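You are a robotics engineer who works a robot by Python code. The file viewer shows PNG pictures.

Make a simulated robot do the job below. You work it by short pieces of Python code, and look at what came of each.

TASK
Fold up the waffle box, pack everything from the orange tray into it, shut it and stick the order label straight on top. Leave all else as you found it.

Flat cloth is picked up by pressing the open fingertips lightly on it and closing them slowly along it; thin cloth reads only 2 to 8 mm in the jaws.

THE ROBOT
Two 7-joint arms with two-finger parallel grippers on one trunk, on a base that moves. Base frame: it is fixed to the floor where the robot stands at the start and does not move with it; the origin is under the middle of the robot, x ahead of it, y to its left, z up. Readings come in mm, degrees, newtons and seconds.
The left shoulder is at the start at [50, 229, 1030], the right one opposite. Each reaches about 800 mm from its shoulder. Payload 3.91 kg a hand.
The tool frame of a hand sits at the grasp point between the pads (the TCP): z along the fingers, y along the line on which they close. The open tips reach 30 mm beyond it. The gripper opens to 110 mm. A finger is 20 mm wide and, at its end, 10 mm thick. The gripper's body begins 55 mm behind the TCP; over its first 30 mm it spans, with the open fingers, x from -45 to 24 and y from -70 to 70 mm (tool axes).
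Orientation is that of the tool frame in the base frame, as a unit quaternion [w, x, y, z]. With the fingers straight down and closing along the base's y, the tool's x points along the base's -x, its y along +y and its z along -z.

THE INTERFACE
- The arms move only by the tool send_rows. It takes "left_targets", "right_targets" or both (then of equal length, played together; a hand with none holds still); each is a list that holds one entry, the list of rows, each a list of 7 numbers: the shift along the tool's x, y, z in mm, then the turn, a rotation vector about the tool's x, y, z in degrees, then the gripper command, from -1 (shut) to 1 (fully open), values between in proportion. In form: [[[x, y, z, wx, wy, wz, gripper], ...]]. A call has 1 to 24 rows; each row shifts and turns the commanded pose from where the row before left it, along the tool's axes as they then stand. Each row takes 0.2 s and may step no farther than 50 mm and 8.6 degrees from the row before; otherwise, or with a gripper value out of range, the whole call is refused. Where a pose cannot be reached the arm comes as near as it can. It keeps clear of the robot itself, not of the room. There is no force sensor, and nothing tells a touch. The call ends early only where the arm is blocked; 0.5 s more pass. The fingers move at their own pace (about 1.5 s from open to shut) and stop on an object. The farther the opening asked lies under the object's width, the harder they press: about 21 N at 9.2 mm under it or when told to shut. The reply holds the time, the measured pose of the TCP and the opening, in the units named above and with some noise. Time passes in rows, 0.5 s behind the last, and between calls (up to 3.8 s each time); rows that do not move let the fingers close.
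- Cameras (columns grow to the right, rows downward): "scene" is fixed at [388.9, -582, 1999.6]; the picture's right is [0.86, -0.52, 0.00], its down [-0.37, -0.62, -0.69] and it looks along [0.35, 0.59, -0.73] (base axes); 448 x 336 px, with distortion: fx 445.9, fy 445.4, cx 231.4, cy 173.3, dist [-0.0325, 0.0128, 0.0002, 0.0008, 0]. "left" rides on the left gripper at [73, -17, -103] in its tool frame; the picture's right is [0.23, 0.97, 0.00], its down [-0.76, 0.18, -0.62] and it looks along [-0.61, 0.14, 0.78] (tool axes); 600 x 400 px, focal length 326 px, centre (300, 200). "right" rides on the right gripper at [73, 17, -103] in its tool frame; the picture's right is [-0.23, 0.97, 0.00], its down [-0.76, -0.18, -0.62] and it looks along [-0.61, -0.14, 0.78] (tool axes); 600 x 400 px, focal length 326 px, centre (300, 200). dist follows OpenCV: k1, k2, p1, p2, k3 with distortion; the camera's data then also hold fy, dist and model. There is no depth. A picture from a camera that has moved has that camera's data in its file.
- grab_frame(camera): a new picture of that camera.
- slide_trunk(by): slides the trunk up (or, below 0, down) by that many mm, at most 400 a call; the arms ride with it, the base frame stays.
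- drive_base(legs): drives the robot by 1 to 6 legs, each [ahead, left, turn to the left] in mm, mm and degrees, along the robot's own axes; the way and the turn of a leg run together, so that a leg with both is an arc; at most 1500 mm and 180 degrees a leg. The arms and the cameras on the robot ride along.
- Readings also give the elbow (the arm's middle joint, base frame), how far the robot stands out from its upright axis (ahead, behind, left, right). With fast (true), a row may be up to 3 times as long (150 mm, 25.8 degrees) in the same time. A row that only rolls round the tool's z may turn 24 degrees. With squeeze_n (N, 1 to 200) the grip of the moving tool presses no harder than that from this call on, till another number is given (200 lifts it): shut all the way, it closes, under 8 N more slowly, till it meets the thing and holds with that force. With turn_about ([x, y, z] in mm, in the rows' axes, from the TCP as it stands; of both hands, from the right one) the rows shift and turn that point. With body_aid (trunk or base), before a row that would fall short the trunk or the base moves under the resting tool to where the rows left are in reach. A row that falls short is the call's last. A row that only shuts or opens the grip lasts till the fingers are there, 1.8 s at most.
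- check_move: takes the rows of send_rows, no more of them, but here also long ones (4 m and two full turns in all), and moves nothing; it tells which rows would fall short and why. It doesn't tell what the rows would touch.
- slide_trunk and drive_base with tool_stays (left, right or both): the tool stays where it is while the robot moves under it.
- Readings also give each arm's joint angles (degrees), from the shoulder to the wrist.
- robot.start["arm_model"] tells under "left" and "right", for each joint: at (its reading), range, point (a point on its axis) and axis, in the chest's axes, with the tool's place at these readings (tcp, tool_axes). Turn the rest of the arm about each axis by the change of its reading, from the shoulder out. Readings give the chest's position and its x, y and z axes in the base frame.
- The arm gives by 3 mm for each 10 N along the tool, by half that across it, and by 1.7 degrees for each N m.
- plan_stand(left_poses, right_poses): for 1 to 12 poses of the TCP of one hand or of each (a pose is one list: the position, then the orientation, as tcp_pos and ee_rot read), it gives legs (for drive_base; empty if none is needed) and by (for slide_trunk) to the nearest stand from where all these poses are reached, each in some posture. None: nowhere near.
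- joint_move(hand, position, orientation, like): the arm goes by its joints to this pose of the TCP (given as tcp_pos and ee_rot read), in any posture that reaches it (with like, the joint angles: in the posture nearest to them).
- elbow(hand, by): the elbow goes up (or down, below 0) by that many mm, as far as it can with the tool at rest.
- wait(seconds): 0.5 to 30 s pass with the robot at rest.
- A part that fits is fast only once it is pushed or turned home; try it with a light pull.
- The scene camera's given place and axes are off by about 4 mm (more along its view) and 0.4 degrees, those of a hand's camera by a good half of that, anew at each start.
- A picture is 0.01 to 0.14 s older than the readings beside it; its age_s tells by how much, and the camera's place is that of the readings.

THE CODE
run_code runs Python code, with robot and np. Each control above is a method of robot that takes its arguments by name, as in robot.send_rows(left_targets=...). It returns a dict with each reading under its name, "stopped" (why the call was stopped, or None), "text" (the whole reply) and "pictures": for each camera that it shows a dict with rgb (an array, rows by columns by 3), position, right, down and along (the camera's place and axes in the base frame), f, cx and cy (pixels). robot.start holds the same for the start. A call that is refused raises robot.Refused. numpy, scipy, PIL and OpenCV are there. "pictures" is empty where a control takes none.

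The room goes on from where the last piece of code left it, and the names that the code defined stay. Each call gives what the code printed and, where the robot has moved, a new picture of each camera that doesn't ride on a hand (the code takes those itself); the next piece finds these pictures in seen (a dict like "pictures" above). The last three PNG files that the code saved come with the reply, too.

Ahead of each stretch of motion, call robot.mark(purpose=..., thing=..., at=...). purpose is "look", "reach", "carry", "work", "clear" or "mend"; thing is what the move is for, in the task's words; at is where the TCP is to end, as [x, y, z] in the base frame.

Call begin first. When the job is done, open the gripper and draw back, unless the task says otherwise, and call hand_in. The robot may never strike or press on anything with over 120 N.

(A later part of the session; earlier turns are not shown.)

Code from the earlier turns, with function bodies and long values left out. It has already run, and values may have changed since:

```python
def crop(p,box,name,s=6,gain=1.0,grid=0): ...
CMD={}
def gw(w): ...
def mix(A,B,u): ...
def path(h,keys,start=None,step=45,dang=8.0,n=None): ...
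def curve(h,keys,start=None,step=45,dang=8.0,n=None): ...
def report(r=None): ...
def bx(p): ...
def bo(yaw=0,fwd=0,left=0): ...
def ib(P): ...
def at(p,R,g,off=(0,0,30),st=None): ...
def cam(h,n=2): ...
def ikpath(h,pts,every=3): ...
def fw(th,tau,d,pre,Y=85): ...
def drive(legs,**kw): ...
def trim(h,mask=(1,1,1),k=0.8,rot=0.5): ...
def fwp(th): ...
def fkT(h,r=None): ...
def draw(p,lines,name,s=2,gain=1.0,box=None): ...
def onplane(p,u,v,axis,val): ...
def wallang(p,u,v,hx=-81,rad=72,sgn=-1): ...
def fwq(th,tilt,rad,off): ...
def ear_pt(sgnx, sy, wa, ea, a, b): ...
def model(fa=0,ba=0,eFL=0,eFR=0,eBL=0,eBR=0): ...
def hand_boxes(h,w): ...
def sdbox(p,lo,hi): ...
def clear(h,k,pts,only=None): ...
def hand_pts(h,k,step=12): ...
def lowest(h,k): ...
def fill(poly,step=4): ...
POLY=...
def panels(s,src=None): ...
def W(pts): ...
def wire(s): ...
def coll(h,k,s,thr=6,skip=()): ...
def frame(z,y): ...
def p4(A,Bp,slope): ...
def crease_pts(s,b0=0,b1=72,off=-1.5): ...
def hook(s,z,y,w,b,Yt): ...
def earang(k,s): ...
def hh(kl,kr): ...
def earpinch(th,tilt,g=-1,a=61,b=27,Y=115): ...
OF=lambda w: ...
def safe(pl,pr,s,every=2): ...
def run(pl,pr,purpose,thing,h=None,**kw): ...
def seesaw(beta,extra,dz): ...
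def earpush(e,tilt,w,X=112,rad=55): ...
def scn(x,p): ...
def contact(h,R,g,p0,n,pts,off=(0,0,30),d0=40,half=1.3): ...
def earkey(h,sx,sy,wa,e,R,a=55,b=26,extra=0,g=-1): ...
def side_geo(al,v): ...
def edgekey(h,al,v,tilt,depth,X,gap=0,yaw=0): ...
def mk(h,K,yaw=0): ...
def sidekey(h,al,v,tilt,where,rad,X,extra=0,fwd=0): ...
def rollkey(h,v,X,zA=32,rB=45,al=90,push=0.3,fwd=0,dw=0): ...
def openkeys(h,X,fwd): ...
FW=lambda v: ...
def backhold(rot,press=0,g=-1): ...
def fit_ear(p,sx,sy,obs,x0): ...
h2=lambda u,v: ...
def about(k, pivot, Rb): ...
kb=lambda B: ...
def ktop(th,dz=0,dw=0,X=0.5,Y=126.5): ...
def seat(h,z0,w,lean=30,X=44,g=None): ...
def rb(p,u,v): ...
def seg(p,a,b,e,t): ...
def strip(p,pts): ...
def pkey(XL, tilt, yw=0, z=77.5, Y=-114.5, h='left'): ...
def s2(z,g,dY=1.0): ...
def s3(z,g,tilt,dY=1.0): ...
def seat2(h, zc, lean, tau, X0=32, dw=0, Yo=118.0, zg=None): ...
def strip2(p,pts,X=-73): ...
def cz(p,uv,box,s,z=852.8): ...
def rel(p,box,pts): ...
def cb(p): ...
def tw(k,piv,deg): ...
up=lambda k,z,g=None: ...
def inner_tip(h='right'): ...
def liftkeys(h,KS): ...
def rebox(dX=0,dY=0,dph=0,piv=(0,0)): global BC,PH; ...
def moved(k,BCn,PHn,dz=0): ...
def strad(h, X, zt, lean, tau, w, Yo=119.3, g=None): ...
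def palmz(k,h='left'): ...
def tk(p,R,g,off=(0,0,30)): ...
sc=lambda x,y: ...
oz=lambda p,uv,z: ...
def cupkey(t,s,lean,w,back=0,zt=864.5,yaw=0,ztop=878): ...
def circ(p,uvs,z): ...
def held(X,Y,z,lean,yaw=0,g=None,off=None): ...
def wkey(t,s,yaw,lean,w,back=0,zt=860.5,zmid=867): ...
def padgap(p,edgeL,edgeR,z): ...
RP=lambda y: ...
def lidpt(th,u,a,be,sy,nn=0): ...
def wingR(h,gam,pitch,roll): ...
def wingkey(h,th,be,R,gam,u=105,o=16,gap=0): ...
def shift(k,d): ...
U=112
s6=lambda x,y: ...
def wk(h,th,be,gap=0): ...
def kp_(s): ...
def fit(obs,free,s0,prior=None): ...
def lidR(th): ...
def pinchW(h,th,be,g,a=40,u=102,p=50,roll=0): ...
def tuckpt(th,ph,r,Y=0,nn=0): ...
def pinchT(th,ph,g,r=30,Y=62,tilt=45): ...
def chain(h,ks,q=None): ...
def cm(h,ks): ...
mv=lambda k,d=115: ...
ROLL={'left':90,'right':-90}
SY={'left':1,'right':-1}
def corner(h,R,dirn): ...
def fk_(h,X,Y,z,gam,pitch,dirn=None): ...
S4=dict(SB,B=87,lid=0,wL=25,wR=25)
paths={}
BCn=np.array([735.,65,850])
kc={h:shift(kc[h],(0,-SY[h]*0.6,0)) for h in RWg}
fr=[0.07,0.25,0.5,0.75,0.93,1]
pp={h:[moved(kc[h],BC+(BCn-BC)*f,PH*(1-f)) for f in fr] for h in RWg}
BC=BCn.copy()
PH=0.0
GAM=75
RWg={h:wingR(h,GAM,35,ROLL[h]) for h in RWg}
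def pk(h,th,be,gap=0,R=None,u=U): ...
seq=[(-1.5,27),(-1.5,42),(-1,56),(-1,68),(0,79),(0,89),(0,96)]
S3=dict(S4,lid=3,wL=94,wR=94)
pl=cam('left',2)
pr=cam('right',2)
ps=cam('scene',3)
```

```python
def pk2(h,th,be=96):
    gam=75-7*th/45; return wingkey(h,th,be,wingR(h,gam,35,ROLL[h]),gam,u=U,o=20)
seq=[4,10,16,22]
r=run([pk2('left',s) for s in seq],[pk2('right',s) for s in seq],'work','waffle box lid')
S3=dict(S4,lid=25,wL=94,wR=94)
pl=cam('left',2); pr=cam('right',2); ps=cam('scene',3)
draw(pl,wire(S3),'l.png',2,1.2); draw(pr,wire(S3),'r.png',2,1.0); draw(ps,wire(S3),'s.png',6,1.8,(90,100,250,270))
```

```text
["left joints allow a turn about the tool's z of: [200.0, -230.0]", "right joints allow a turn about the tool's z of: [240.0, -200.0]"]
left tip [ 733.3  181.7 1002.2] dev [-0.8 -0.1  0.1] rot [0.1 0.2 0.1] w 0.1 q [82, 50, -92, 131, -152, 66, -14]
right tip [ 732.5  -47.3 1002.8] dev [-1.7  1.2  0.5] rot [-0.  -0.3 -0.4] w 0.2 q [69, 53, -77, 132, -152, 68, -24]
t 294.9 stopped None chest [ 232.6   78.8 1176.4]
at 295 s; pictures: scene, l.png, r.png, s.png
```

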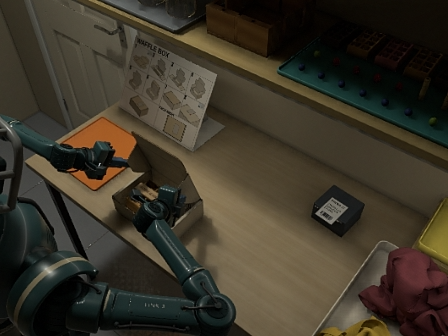

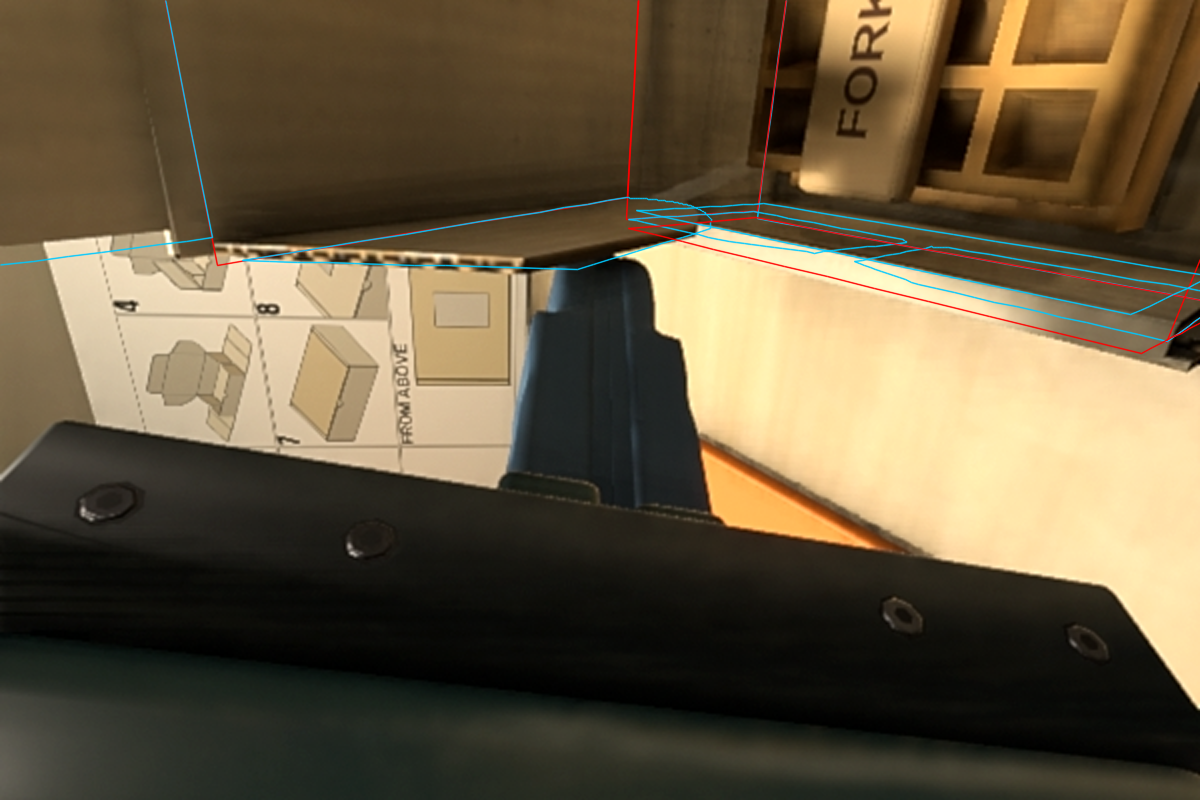

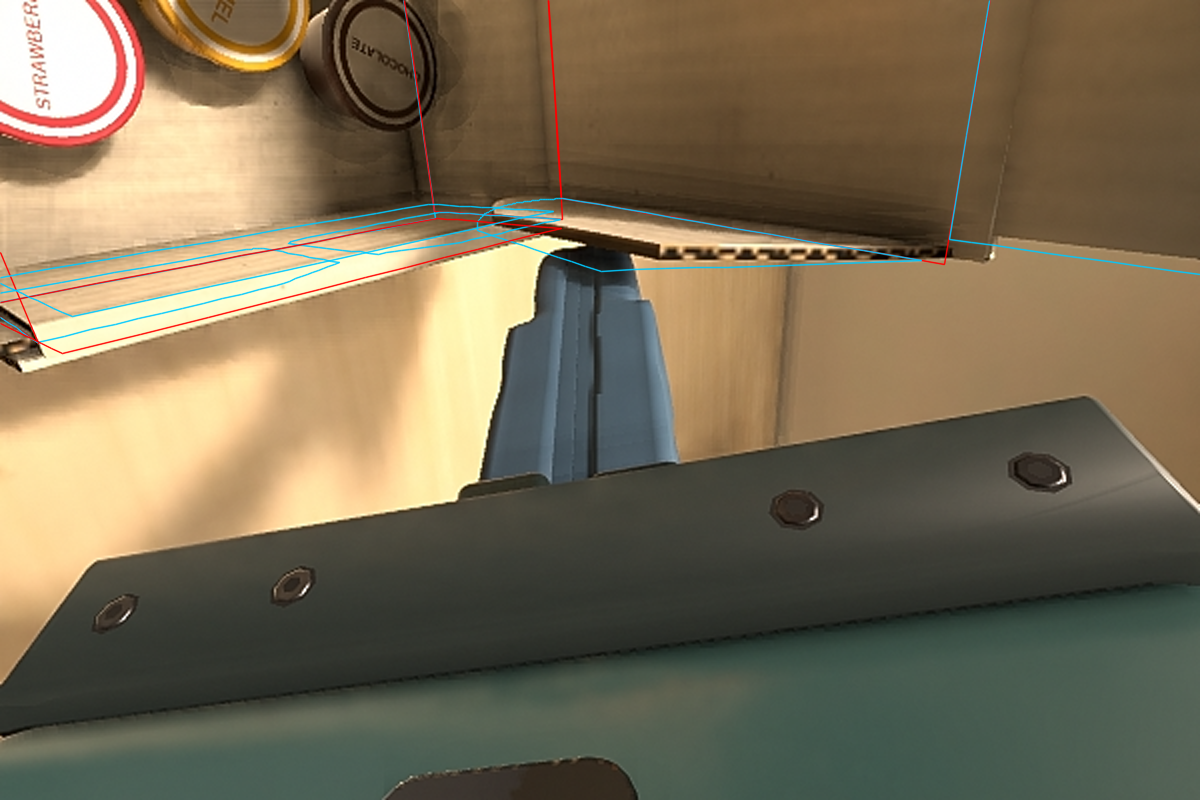

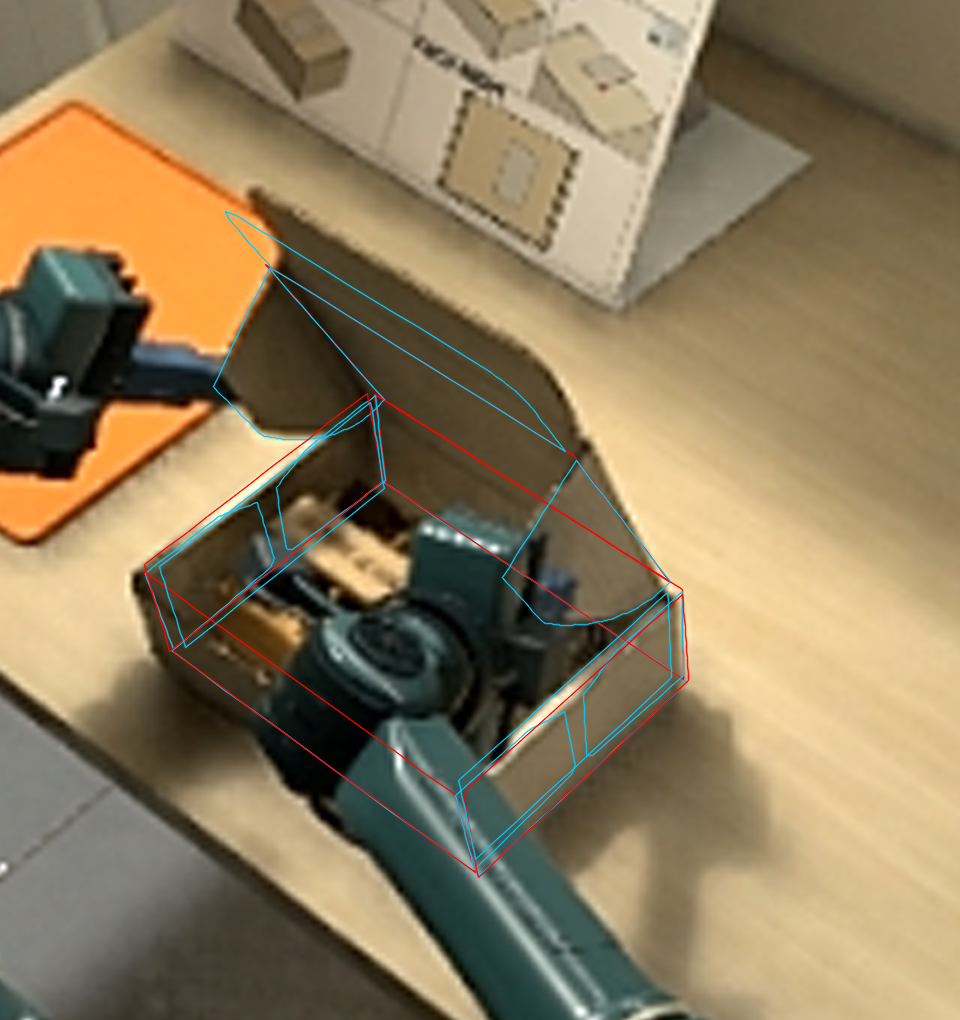

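```python
obs=[(pl,'lidcL',h2(172,256),1),(pl,'wtopL',h2(522,262),1),(pl,'rootL',h2(214,246),1),(pl,'ftopL',h2(1185,345),0.3),
(pr,'lidcR',h2(990,258),1),(pr,'wtopR',h2(662,251),1),(pr,'rootR',h2(950,252),1),(pr,'bfootR',h2(418,195),0.5),(pr,'hingeR',h2(553,203),1),(pr,'ftopR',h2(5,352),0.3)]
sf=fit(obs,['dX','dY','ph','lid','wL','wR'],dict(S4,dX=-3,lid=20,wL=94,wR=94,ut=134,ub=75,ur=150))
print('L top corner',onplane(pl,*h2(1163,371),2,73),'R',onplane(pr,*h2(20,372),2,73))
crop(pl,(190,120,290,220),'c.png',9,1.0)
for h in('left','right'):
  for roll in (180,0):
    for p in (55,65):
        print(h,roll,p,end=' ')
        ks=[pinchW(h,5,47,0,a=85,u=130,p=p,roll=roll),pinchW(h,5,47,0,a=42,u=92,p=p,roll=roll)]+[pinchW(h,t,b,0,a=42,u=92,p=p,roll=roll) for t,b in((8,70),(10,92),(25,92),(35,92),(42,92))]
        cm(h,ks)
```

```text
{'dX': -5.1, 'dY': 0.0, 'ph': -0.4, 'lid': 19.1, 'wL': 94.9, 'wR': 96.9}
[('lidcL', [3.5, -0.7]), ('wtopL', [-8.4, 0.1]), ('rootL', [6.1, 1.3]), ('ftopL', [1.0, 7.2]), ('lidcR', [-5.1, 0.2]), ('wtopR', [1.5, 0.1]), ('rootR', [-6.9, 0.3]), ('bfootR', [2.0, 4.3]), ('hingeR', [-0.6, -0.9]), ('ftopR', [0.3, 2.4])]
L top corner [-86.1 120.8  73. ] R [ -89.3 -120.    73. ]
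left 180 55 left every row is in reach
left 180 65 left every row is in reach
left 0 55 left every row is in reach
left 0 65 left every row is in reach
right 180 55 right right hand would fall short: row 7 (row 7: joint 3, 5 at its end (1 is at the shoulder); short by 12.0 mm and 5.0 degrees; another posture of the arm reaches the last pose; with body_aid the robot looks for a place from which the rows are in reach)
right 180 65 right every row is in reach
right 0 55 right right hand would fall short: row 7 (row 7: joint 3, 5 at its end (1 is at the shoulder); short by 11.0 mm and 5.0 degrees; another posture of the arm reaches the last pose; with body_aid the robot looks for a place from which the rows are in reach)
right 0 65 right every row is in reach
at 295 s; pictures: scene, c.png
```

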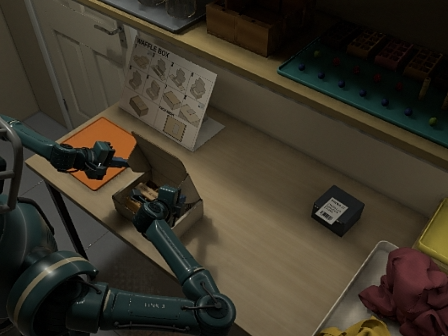

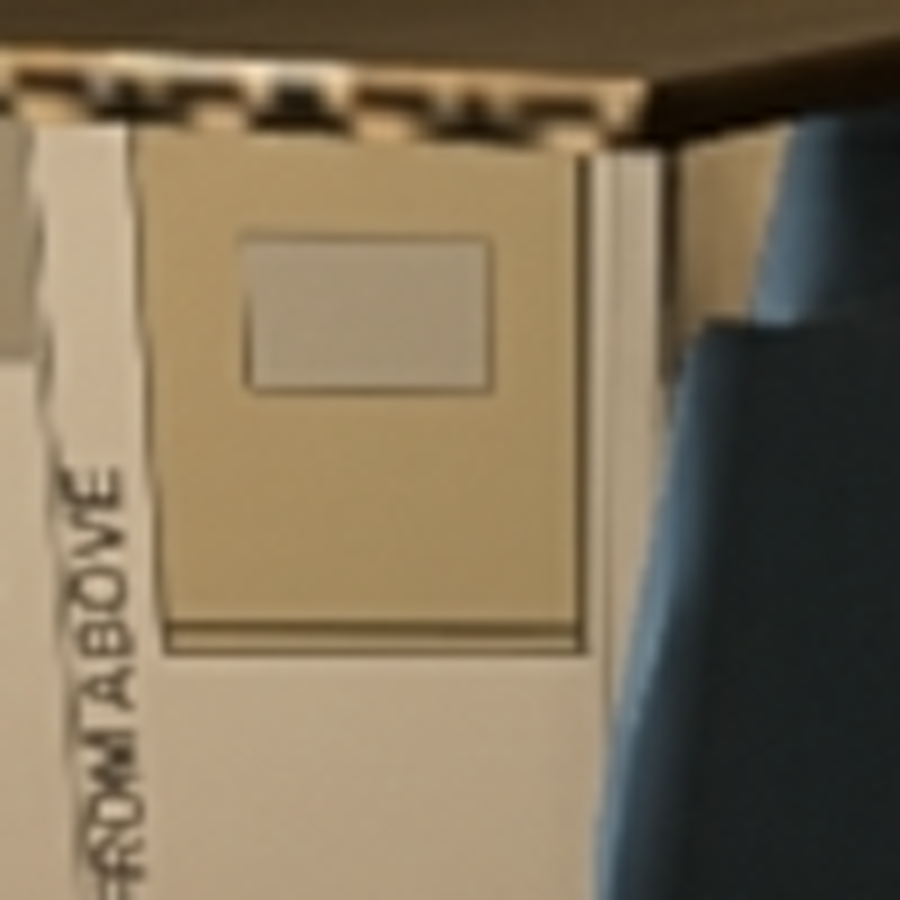

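```python
rebox(-4.5,0,-0.3)
S5=dict(S4,lid=7,wL=47,wR=48)
PL=lambda th,be,g,back=0:pinchW('left',th,be,g,a=42+back*np.cos(np.radians(55)),u=92+back*np.sin(np.radians(55)),p=55,roll=180)
rel=lambda h:[wingkey(h,th,be,wingR(h,73,35,ROLL[h]),73,u=U,o=16,gap=gp) for th,be,gp in((15,84,0),(10,66,0),(6,48,4),(4,47,16))]
pl_=rel('left'); k0=pl_[-1]
pl_+=curve('left',[(k0[0]+[-22,14,22],mix(k0[1],PL(4,47,0)[1],0.4),gw(32)),PL(4,47,gw(32),72),PL(4,47,gw(32),50)],start=k0,step=30,dang=8.4)
pr_=rel('right')[:3]+[pk('right',4,48,9)]
safe(pl_[3:],None,S5,1); print(len(pl_))
for th,be in((4,47),(7,70),(10,92),(25,92),(42,92)):
    print(th,be,coll('left',PL(th,be,gw(2.6)),dict(S4,lid=th+3,wL=be,wR=be),25,skip=('wL',)),hh(PL(th,be,-1),pk2('right',th,be+4)))
for ph in (30,60,90,108): print(ph,coll('left',PL(42,92,gw(2.6)),dict(S4,lid=45,wL=92,wR=88,tuck=ph),25,skip=('wL',)))
r=run(pl_,pr_,'mend','waffle box lid wings')
pl=cam('left',2); pr=cam('right',2); ps=cam('scene',3)
draw(pl,wire(S5),'l.png',2,1.2); draw(pr,wire(S5),'r.png',2,1.0); draw(ps,wire(S5),'s.png',6,1.8,(90,100,250,270))
```

```text
BC [730.5  66.7 850. ] PH -0.3
rows 11 hand-hand 164.0 low {'left': 156.9, 'right': 1000000000.0} near {}
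14
4 47 {} 193.5
7 70 {} 138.0
10 92 {} 84.4
25 92 {} 89.7
42 92 {'F': {'body': 22.6}, 'eFL': {'body': 23.5}, 'oL': {'body': 24.3}} 101.1
30 {'F': {'body': 22.6}, 'eFL': {'body': 23.5}, 'oL': {'body': 24.3}}
60 {'F': {'body': 22.6}, 'eFL': {'body': 23.5}, 'tuck': {'body': 18.6}, 'oL': {'body': 24.3}}
90 {'F': {'body': 22.6}, 'eFL': {'body': 23.5}, 'tuck': {'f+': 7.1, 'f-': 15.4, 'body': 14.4}, 'oL': {'body': 24.3}}
108 {'F': {'body': 22.6}, 'eFL': {'body': 23.5}, 'tuck': {'f+': -0.4, 'f-': 10.0}, 'oL': {'body': 24.3}}
["left joints allow a turn about the tool's z of: [190.0, -160.0]", "right joints allow a turn about the tool's z of: [260.0, -190.0]"]
left tip [ 753.7  222.5 1050.5] dev [-0.7  0.7 -1.5] rot [ 0.1  0.1 -0.2] w 31.9 q [87, 56, -78, 113, -100, 63, 16]
right tip [ 776.5  -97.2 1023.4] dev [-1.4  1.9  0.2] rot [-0.2  0.2 -0. ] w 0.2 q [72, 58, -76, 124, -143, 61, -30]
t 298.1 stopped None chest [ 232.5   76.5 1180.8]
at 298 s; pictures: scene, l.png, r.png, s.png
```

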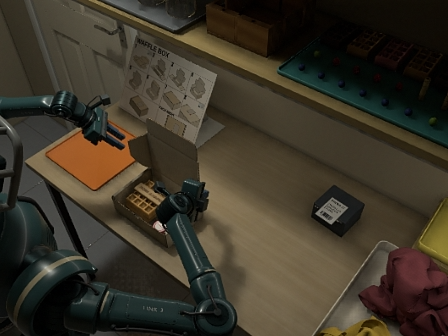

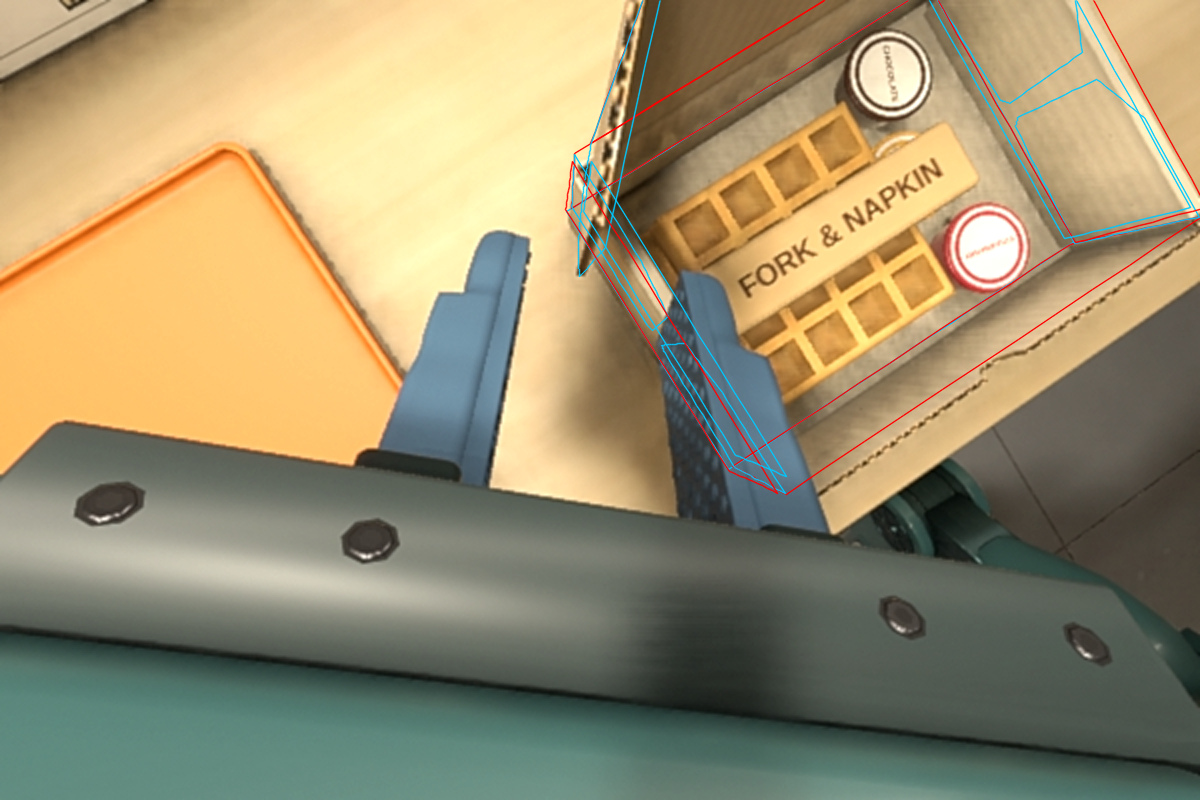

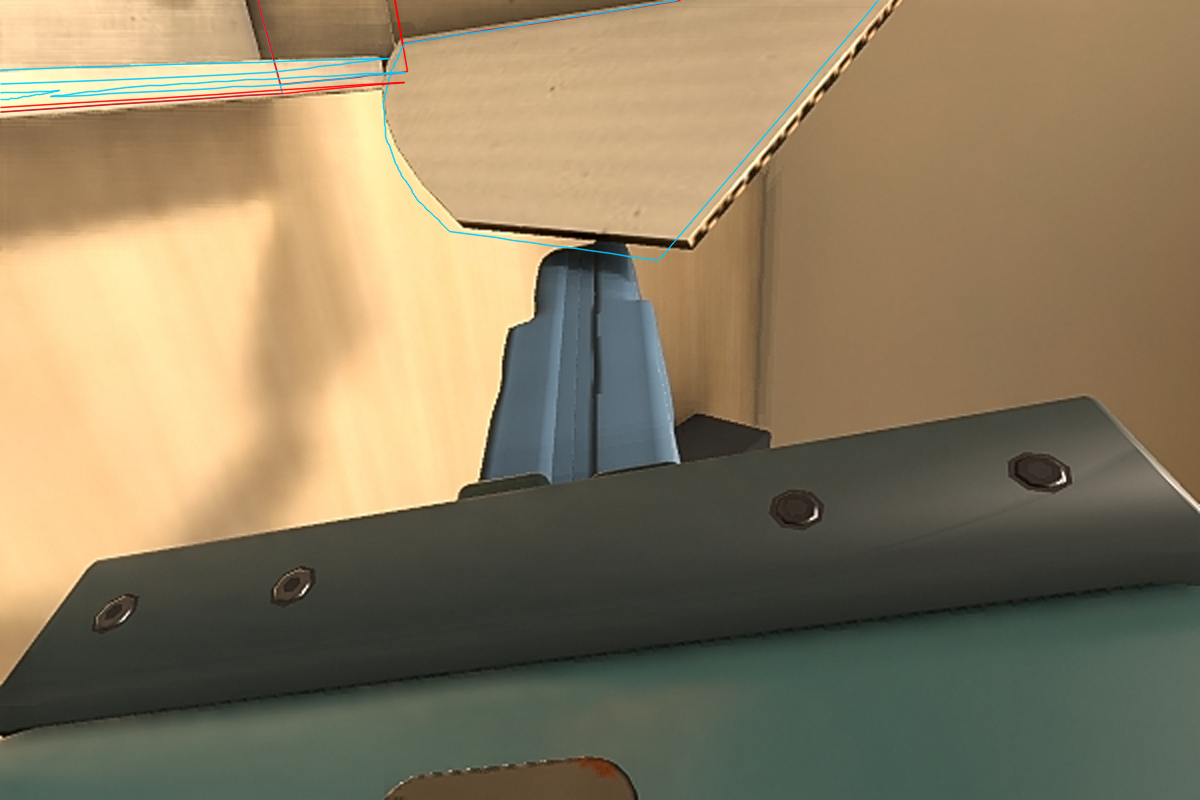

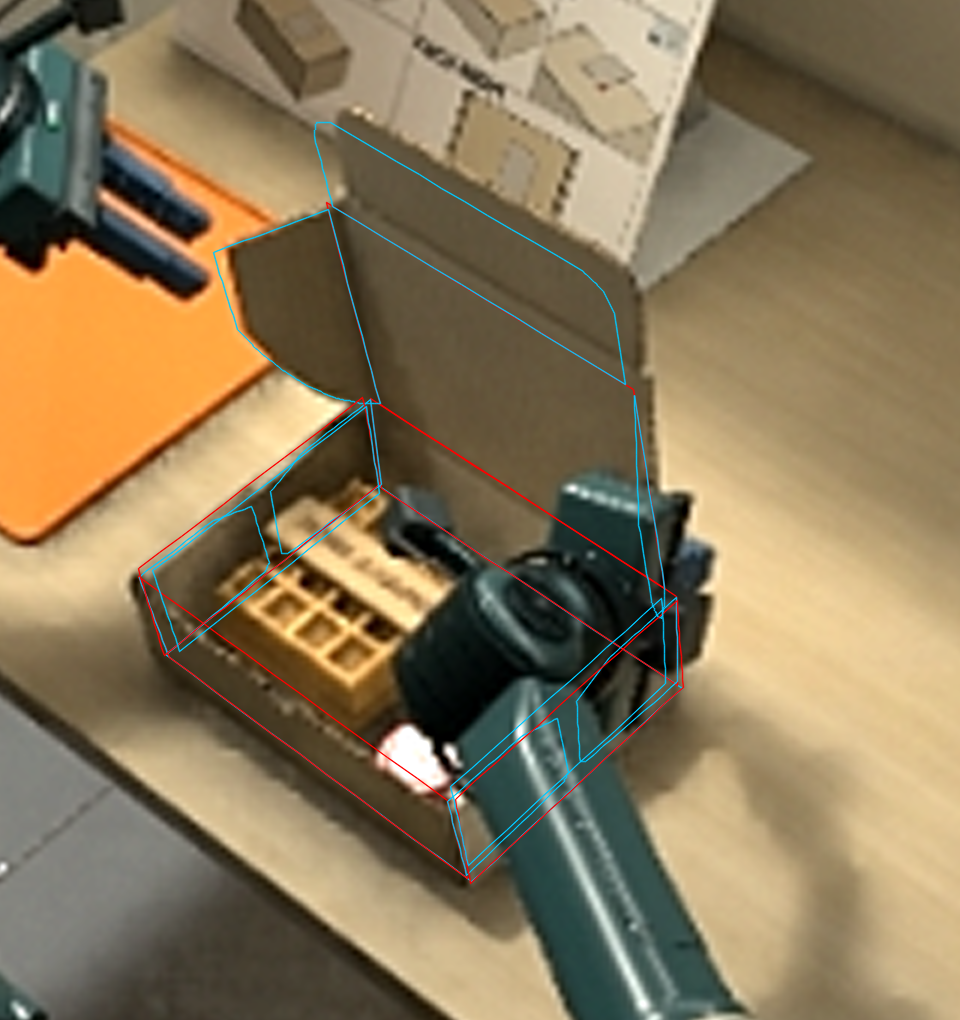

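```python
_kp=kp_
def kp_(s):
    o=_kp(s)
    for sy,m in((1,'L'),(-1,'R')): o['fin'+m]=np.array([-79.7,sy*110.2,2.8])
    return o
obs=[(pl,'bfootR',h2(925,8),1),(pl,'finR',h2(1073,243),1),(pl,'wtopL',h2(606,226),1),(pl,'wbotL',h2(582,273),1),
(pr,'wtopR',h2(692,244),1),(pr,'wbotR',h2(459,223),1),(pr,'bfootR',h2(259,58),1),(pr,'hingeR',h2(397,42),1)]
s6=lambda x,y:(90+x/6-.5,100+y/6-.5)
obs+=[(ps,'lidcL',s6(345,195),2),(ps,'wtopL',s6(229,248),2),(ps,'wbotL',s6(248,325),2),(ps,'ftopL',s6(131,578),2),(ps,'ffootR',s6(470,886),2),(ps,'lidcR',s6(648,378),2)]
sf=fit(obs,['dX','dY','ph','lid','wL','wR','B'],dict(S4,dX=-3,lid=2,wL=47,wR=47,ut=134,ub=75,ur=150),{'B':(87.5,1)})
```

```text
{'dX': -4.6, 'dY': -0.2, 'ph': 0.3, 'lid': 3.8, 'wL': 49.3, 'wR': 50.2, 'B': 86.0}
[('bfootR', [-0.4, -3.5]), ('finR', [-2.4, 3.9]), ('wtopL', [-0.6, -0.9]), ('wbotL', [2.1, 0.0]), ('wtopR', [-0.6, -0.0]), ('wbotR', [1.2, -0.3]), ('bfootR', [2.8, 5.8]), ('hingeR', [-0.6, 0.1]), ('lidcL', [-1.4, 0.0]), ('wtopL', [-1.5, -0.3]), ('wbotL', [-1.7, 0.4]), ('ftopL', [-0.2, 0.6]), ('ffootR', [-0.3, 1.0]), ('lidcR', [-0.5, 0.2])]
at 298 s; pictures: none, as the robot has not moved
```

```python
rebox(-4.6,-0.2,0.3); XH=85.0
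for h in RWg: trim(h,k=0.8,rot=0.5)
pl_=path('left',[PL(0,49.5,gw(32),30),PL(0,49.5,gw(16),0)],step=22); pl_+=[PL(0,49.5,-1)]
r=run(pl_,None,'reach','waffle box left lid wing',squeeze_n=200)
print(r['left_width'])
if 0.5<r['left_width']<4:
    bs=(56,64,72,80,87,92)
    pl_=[PL(0,b,-1) for b in bs]; pr_=[pk('right',0,b) for b in (50,62,73,83,91,96)]
    r=run(pl_,pr_,'work','waffle box lid wings')
S3=dict(S4,B=86.5,lid=3.5,wL=92,wR=95)
pl=cam('left',2); pr=cam('right',2); ps=cam('scene',3)
draw(pl,wire(S3),'l.png',2,1.2); draw(pr,wire(S3),'r.png',2,1.0); draw(ps,wire(S3),'s.png',6,1.8,(90,100,250,270))
```

```text
BC [725.9  66.5 850. ] PH 0.0
["left joints allow a turn about the tool's z of: [190.0, -150.0]"]
left tip [ 778.8  199.6 1013.3] dev [-0.1 -1.2 -1.7] rot [-0.   0.   0.1] w 2.4 q [86, 48, -82, 106, -102, 62, 20]
right tip [ 776.5  -97.2 1023.3] dev [-0.3  0.4 -0.1] rot [-0.1  0.1 -0. ] w 0.2 q [73, 58, -76, 124, -143, 61, -31]
t 299.6 stopped None chest [ 232.7   78.1 1176.8]
2.4
["left joints allow a turn about the tool's z of: [270.0, -130.0]", "right joints allow a turn about the tool's z of: [240.0, -200.0]"]
left tip [ 769.9  172.8 1015. ] dev [1.  0.6 0. ] rot [ 0.3 -0.   0.1] w 2.3 q [89, 32, -85, 109, -124, 88, 79]
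right tip [ 763.7  -49.8 1025.7] dev [-0.4 -1.5 -1.1] rot [ 0.1 -0.1 -0. ] w 0.2 q [73, 50, -76, 126, -147, 70, -25]
t 301.2 stopped None chest [ 232.9   78.  1176.9]
at 301 s; pictures: scene, l.png, r.png, s.png
```

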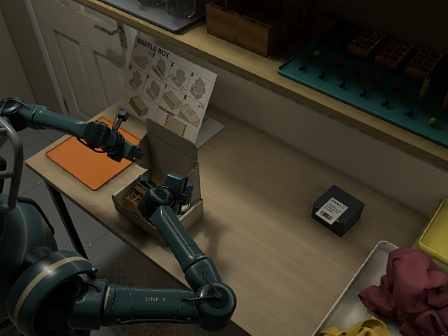

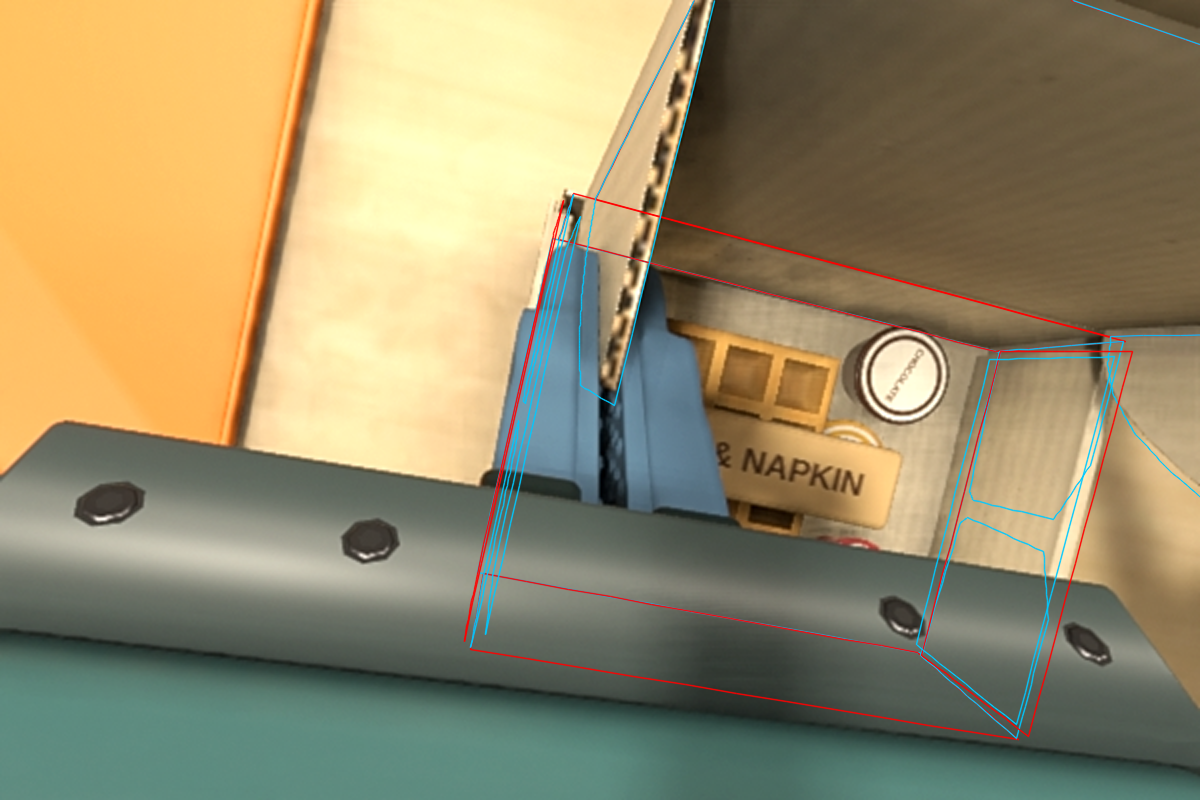

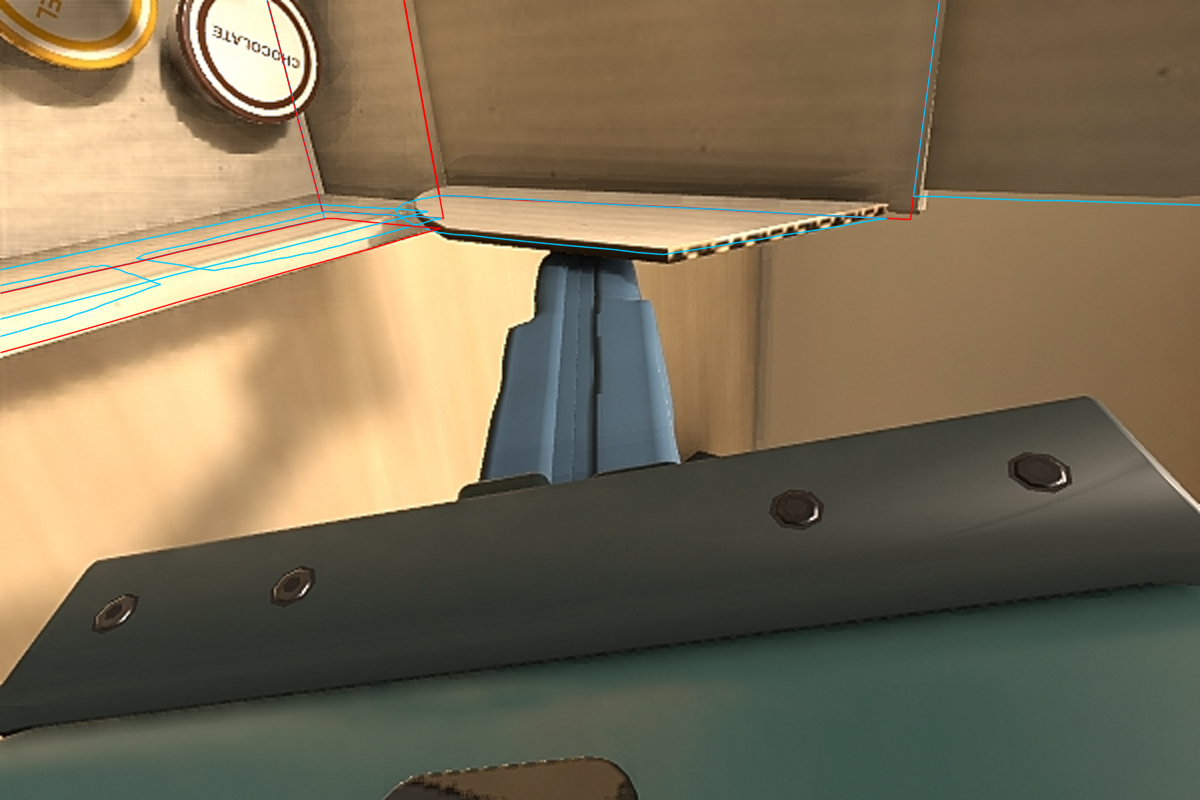

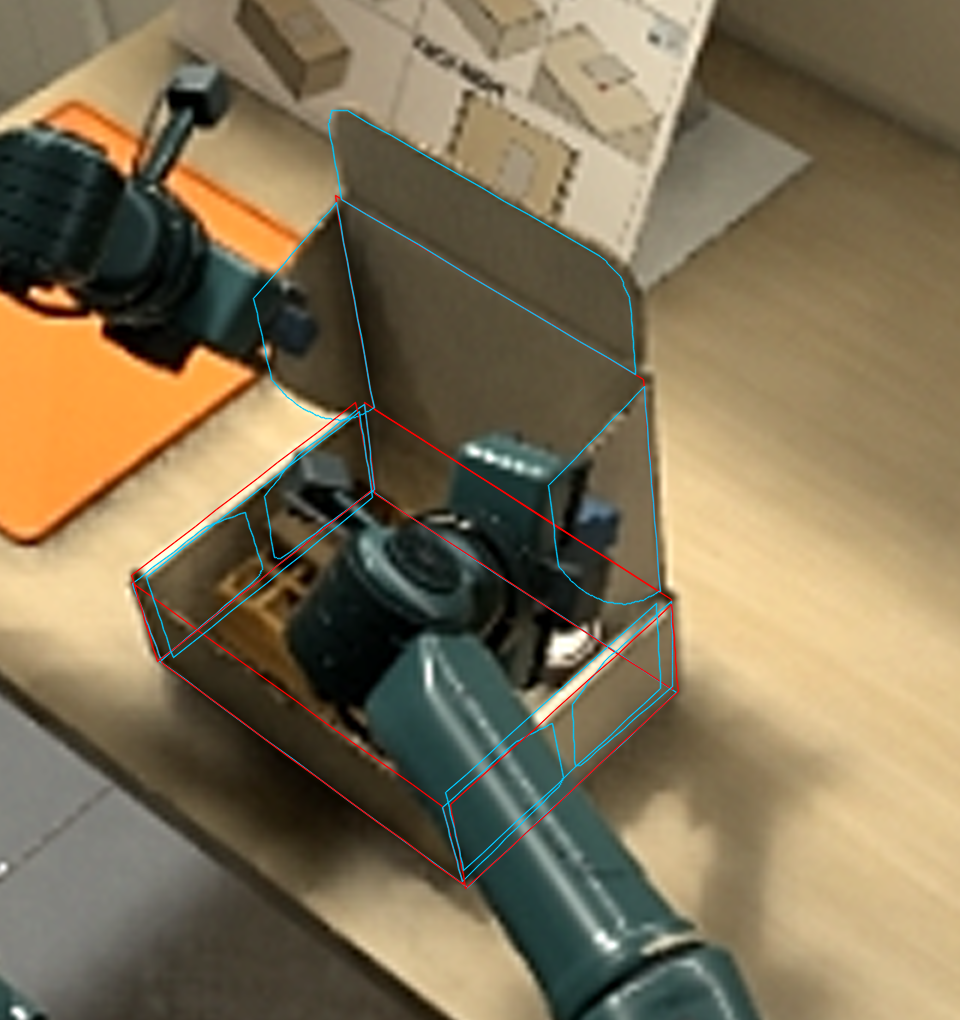

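```python
seq=[4,11,18,25]
r=run([PL(t,92,-1) for t in seq],[pk2('right',t,98.5) for t in seq],'work','waffle box lid')
S3=dict(S4,B=86.5,lid=28.5,wL=92,wR=95)
pl=cam('left',2); pr=cam('right',2); ps=cam('scene',3)
draw(pl,wire(S3),'l.png',2,1.2); draw(pr,wire(S3),'r.png',2,1.0); draw(ps,wire(S3),'s.png',6,1.8,(90,100,250,270))
```

```text
["left joints allow a turn about the tool's z of: [320.0, -70.0]", "right joints allow a turn about the tool's z of: [240.0, -200.0]"]
left tip [735.8 172.1 988.1] dev [ 1.8 -0.1 -0.5] rot [-0.1  0.1  0.4] w 2.3 q [81, 35, -98, 127, -164, 92, 99]
right tip [721.8 -46.8 996.6] dev [-0.  -0.1 -1.4] rot [-0.2 -0.2 -0.2] w 0.2 q [68, 54, -79, 133, -153, 67, -23]
t 302.5 stopped None chest [ 232.7   77.8 1178.3]
at 302 s; pictures: scene, l.png, r.png, s.png
```

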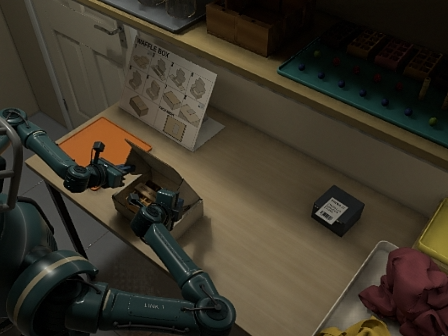

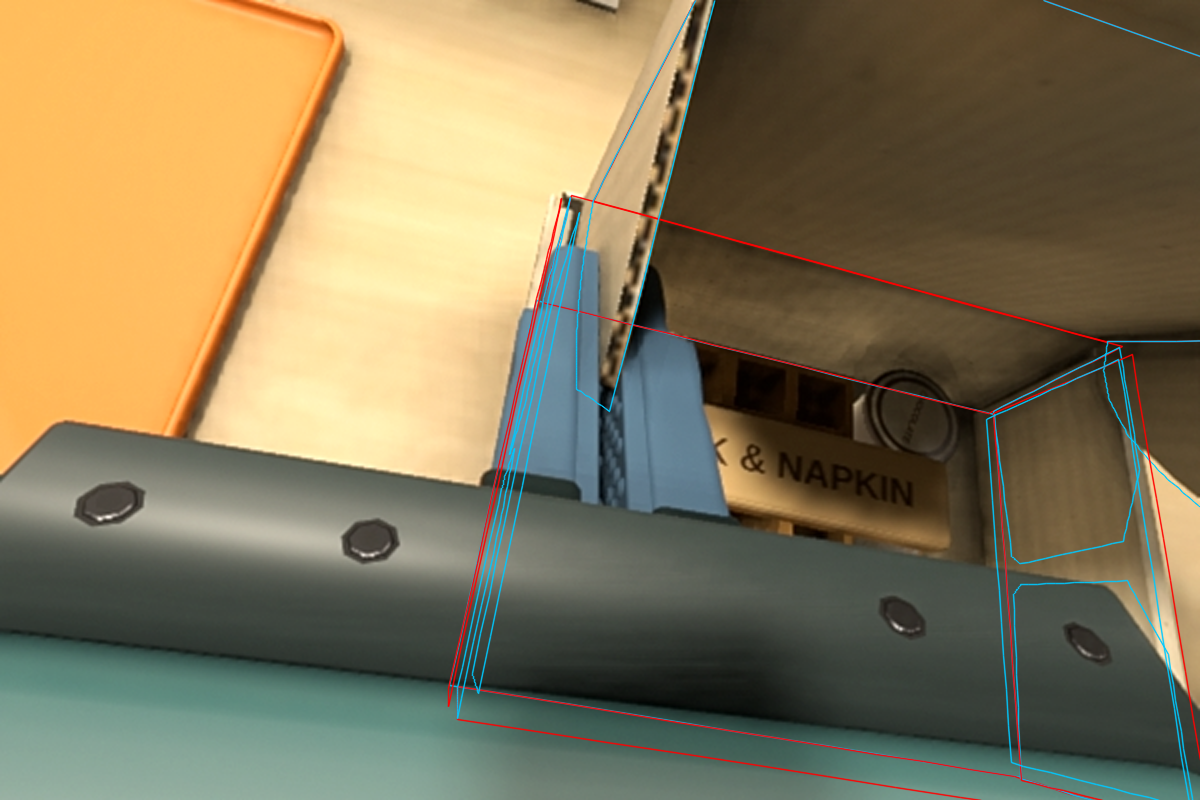

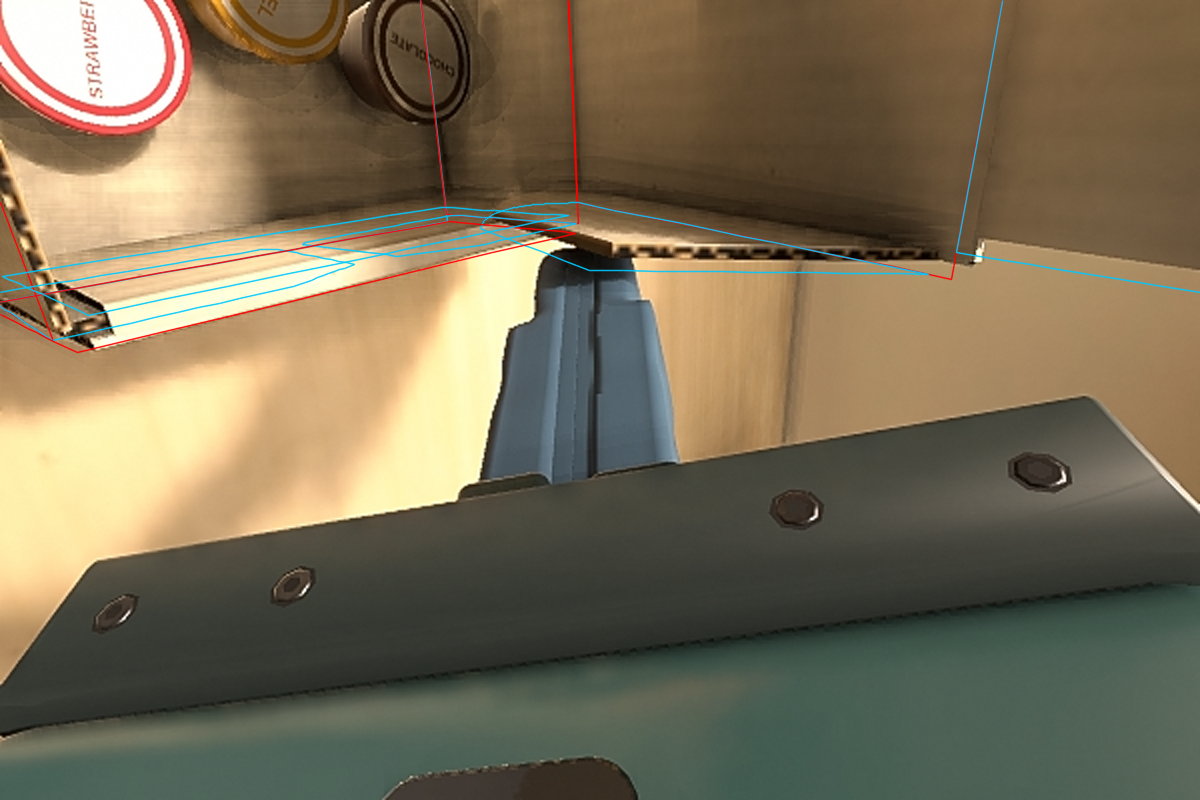

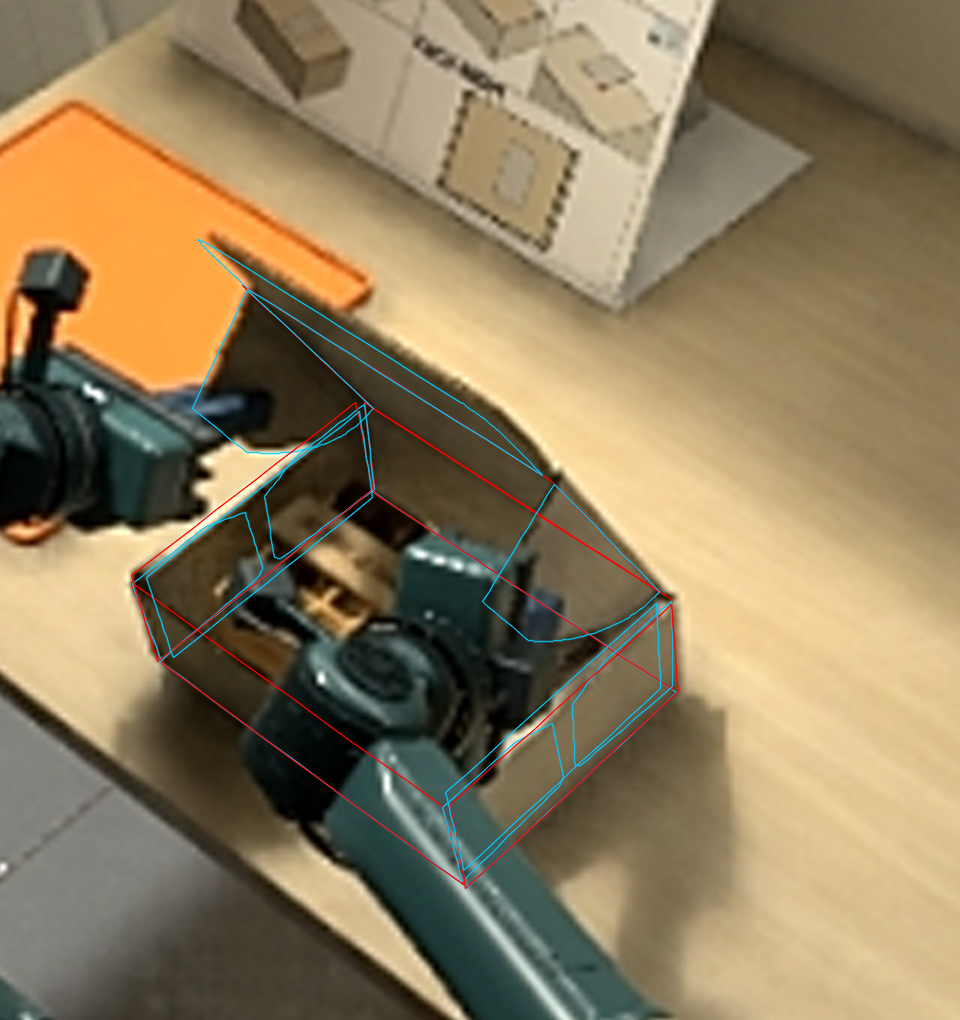

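```python
import inspect
print(POLY); print(U,ROLL,GAM)
report()
S5=dict(S4,lid=27,wL=92,wR=97,tuck=0)
ps=cam('scene'); pl_=cam('left'); pr_=cam('right')
draw(ps,wire(S5),'s.png',s=6,gain=1.8,box=(90,100,250,270))
draw(pl_,wire(S5),'l.png',s=2)
draw(pr_,wire(S5),'r.png',s=2)
```

```text
{'ear': [(0, 3), (73, 3), (77, 7), (77, 56), (52, 68), (0, 71)], 'wall': [(-115, 0), (115, 0), (115, 72), (-115, 72)], 'lid': [(-107, 0), (107, 0), (107, 159), (-107, 159)], 'wing': [(0, 1), (12, 4), (24, 11), (37, 24), (48, 40), (57, 57), (64, 75), (64, 134), (0, 154)], 'tuck': [(-102, 0), (102, 0), (102, 50), (97, 62), (85, 68), (-85, 68), (-97, 62), (-102, 50)], 'out': [(0, -82), (73, -82), (73, 82), (0, 82)], 'inn': [(0, -78), (70, -76), (70, 76), (0, 78)], 'base': [(-81, -118), (81, -118), (81, 118), (-81, 118)]}
112 {'left': 90, 'right': -90} 75
left tip [735.8 172.1 988.1] dev [ 1.8 -0.1 -0.5] rot [-0.1  0.1  0.4] w 2.3 q [81, 35, -98, 127, -164, 92, 99]
right tip [721.8 -46.8 996.6] dev [-0.  -0.1 -1.4] rot [-0.2 -0.2 -0.2] w 0.2 q [68, 54, -79, 133, -153, 67, -23]
t 302.5 stopped None chest [ 232.7   77.8 1178.3]
at 302 s; pictures: s.png, l.png, r.png
```

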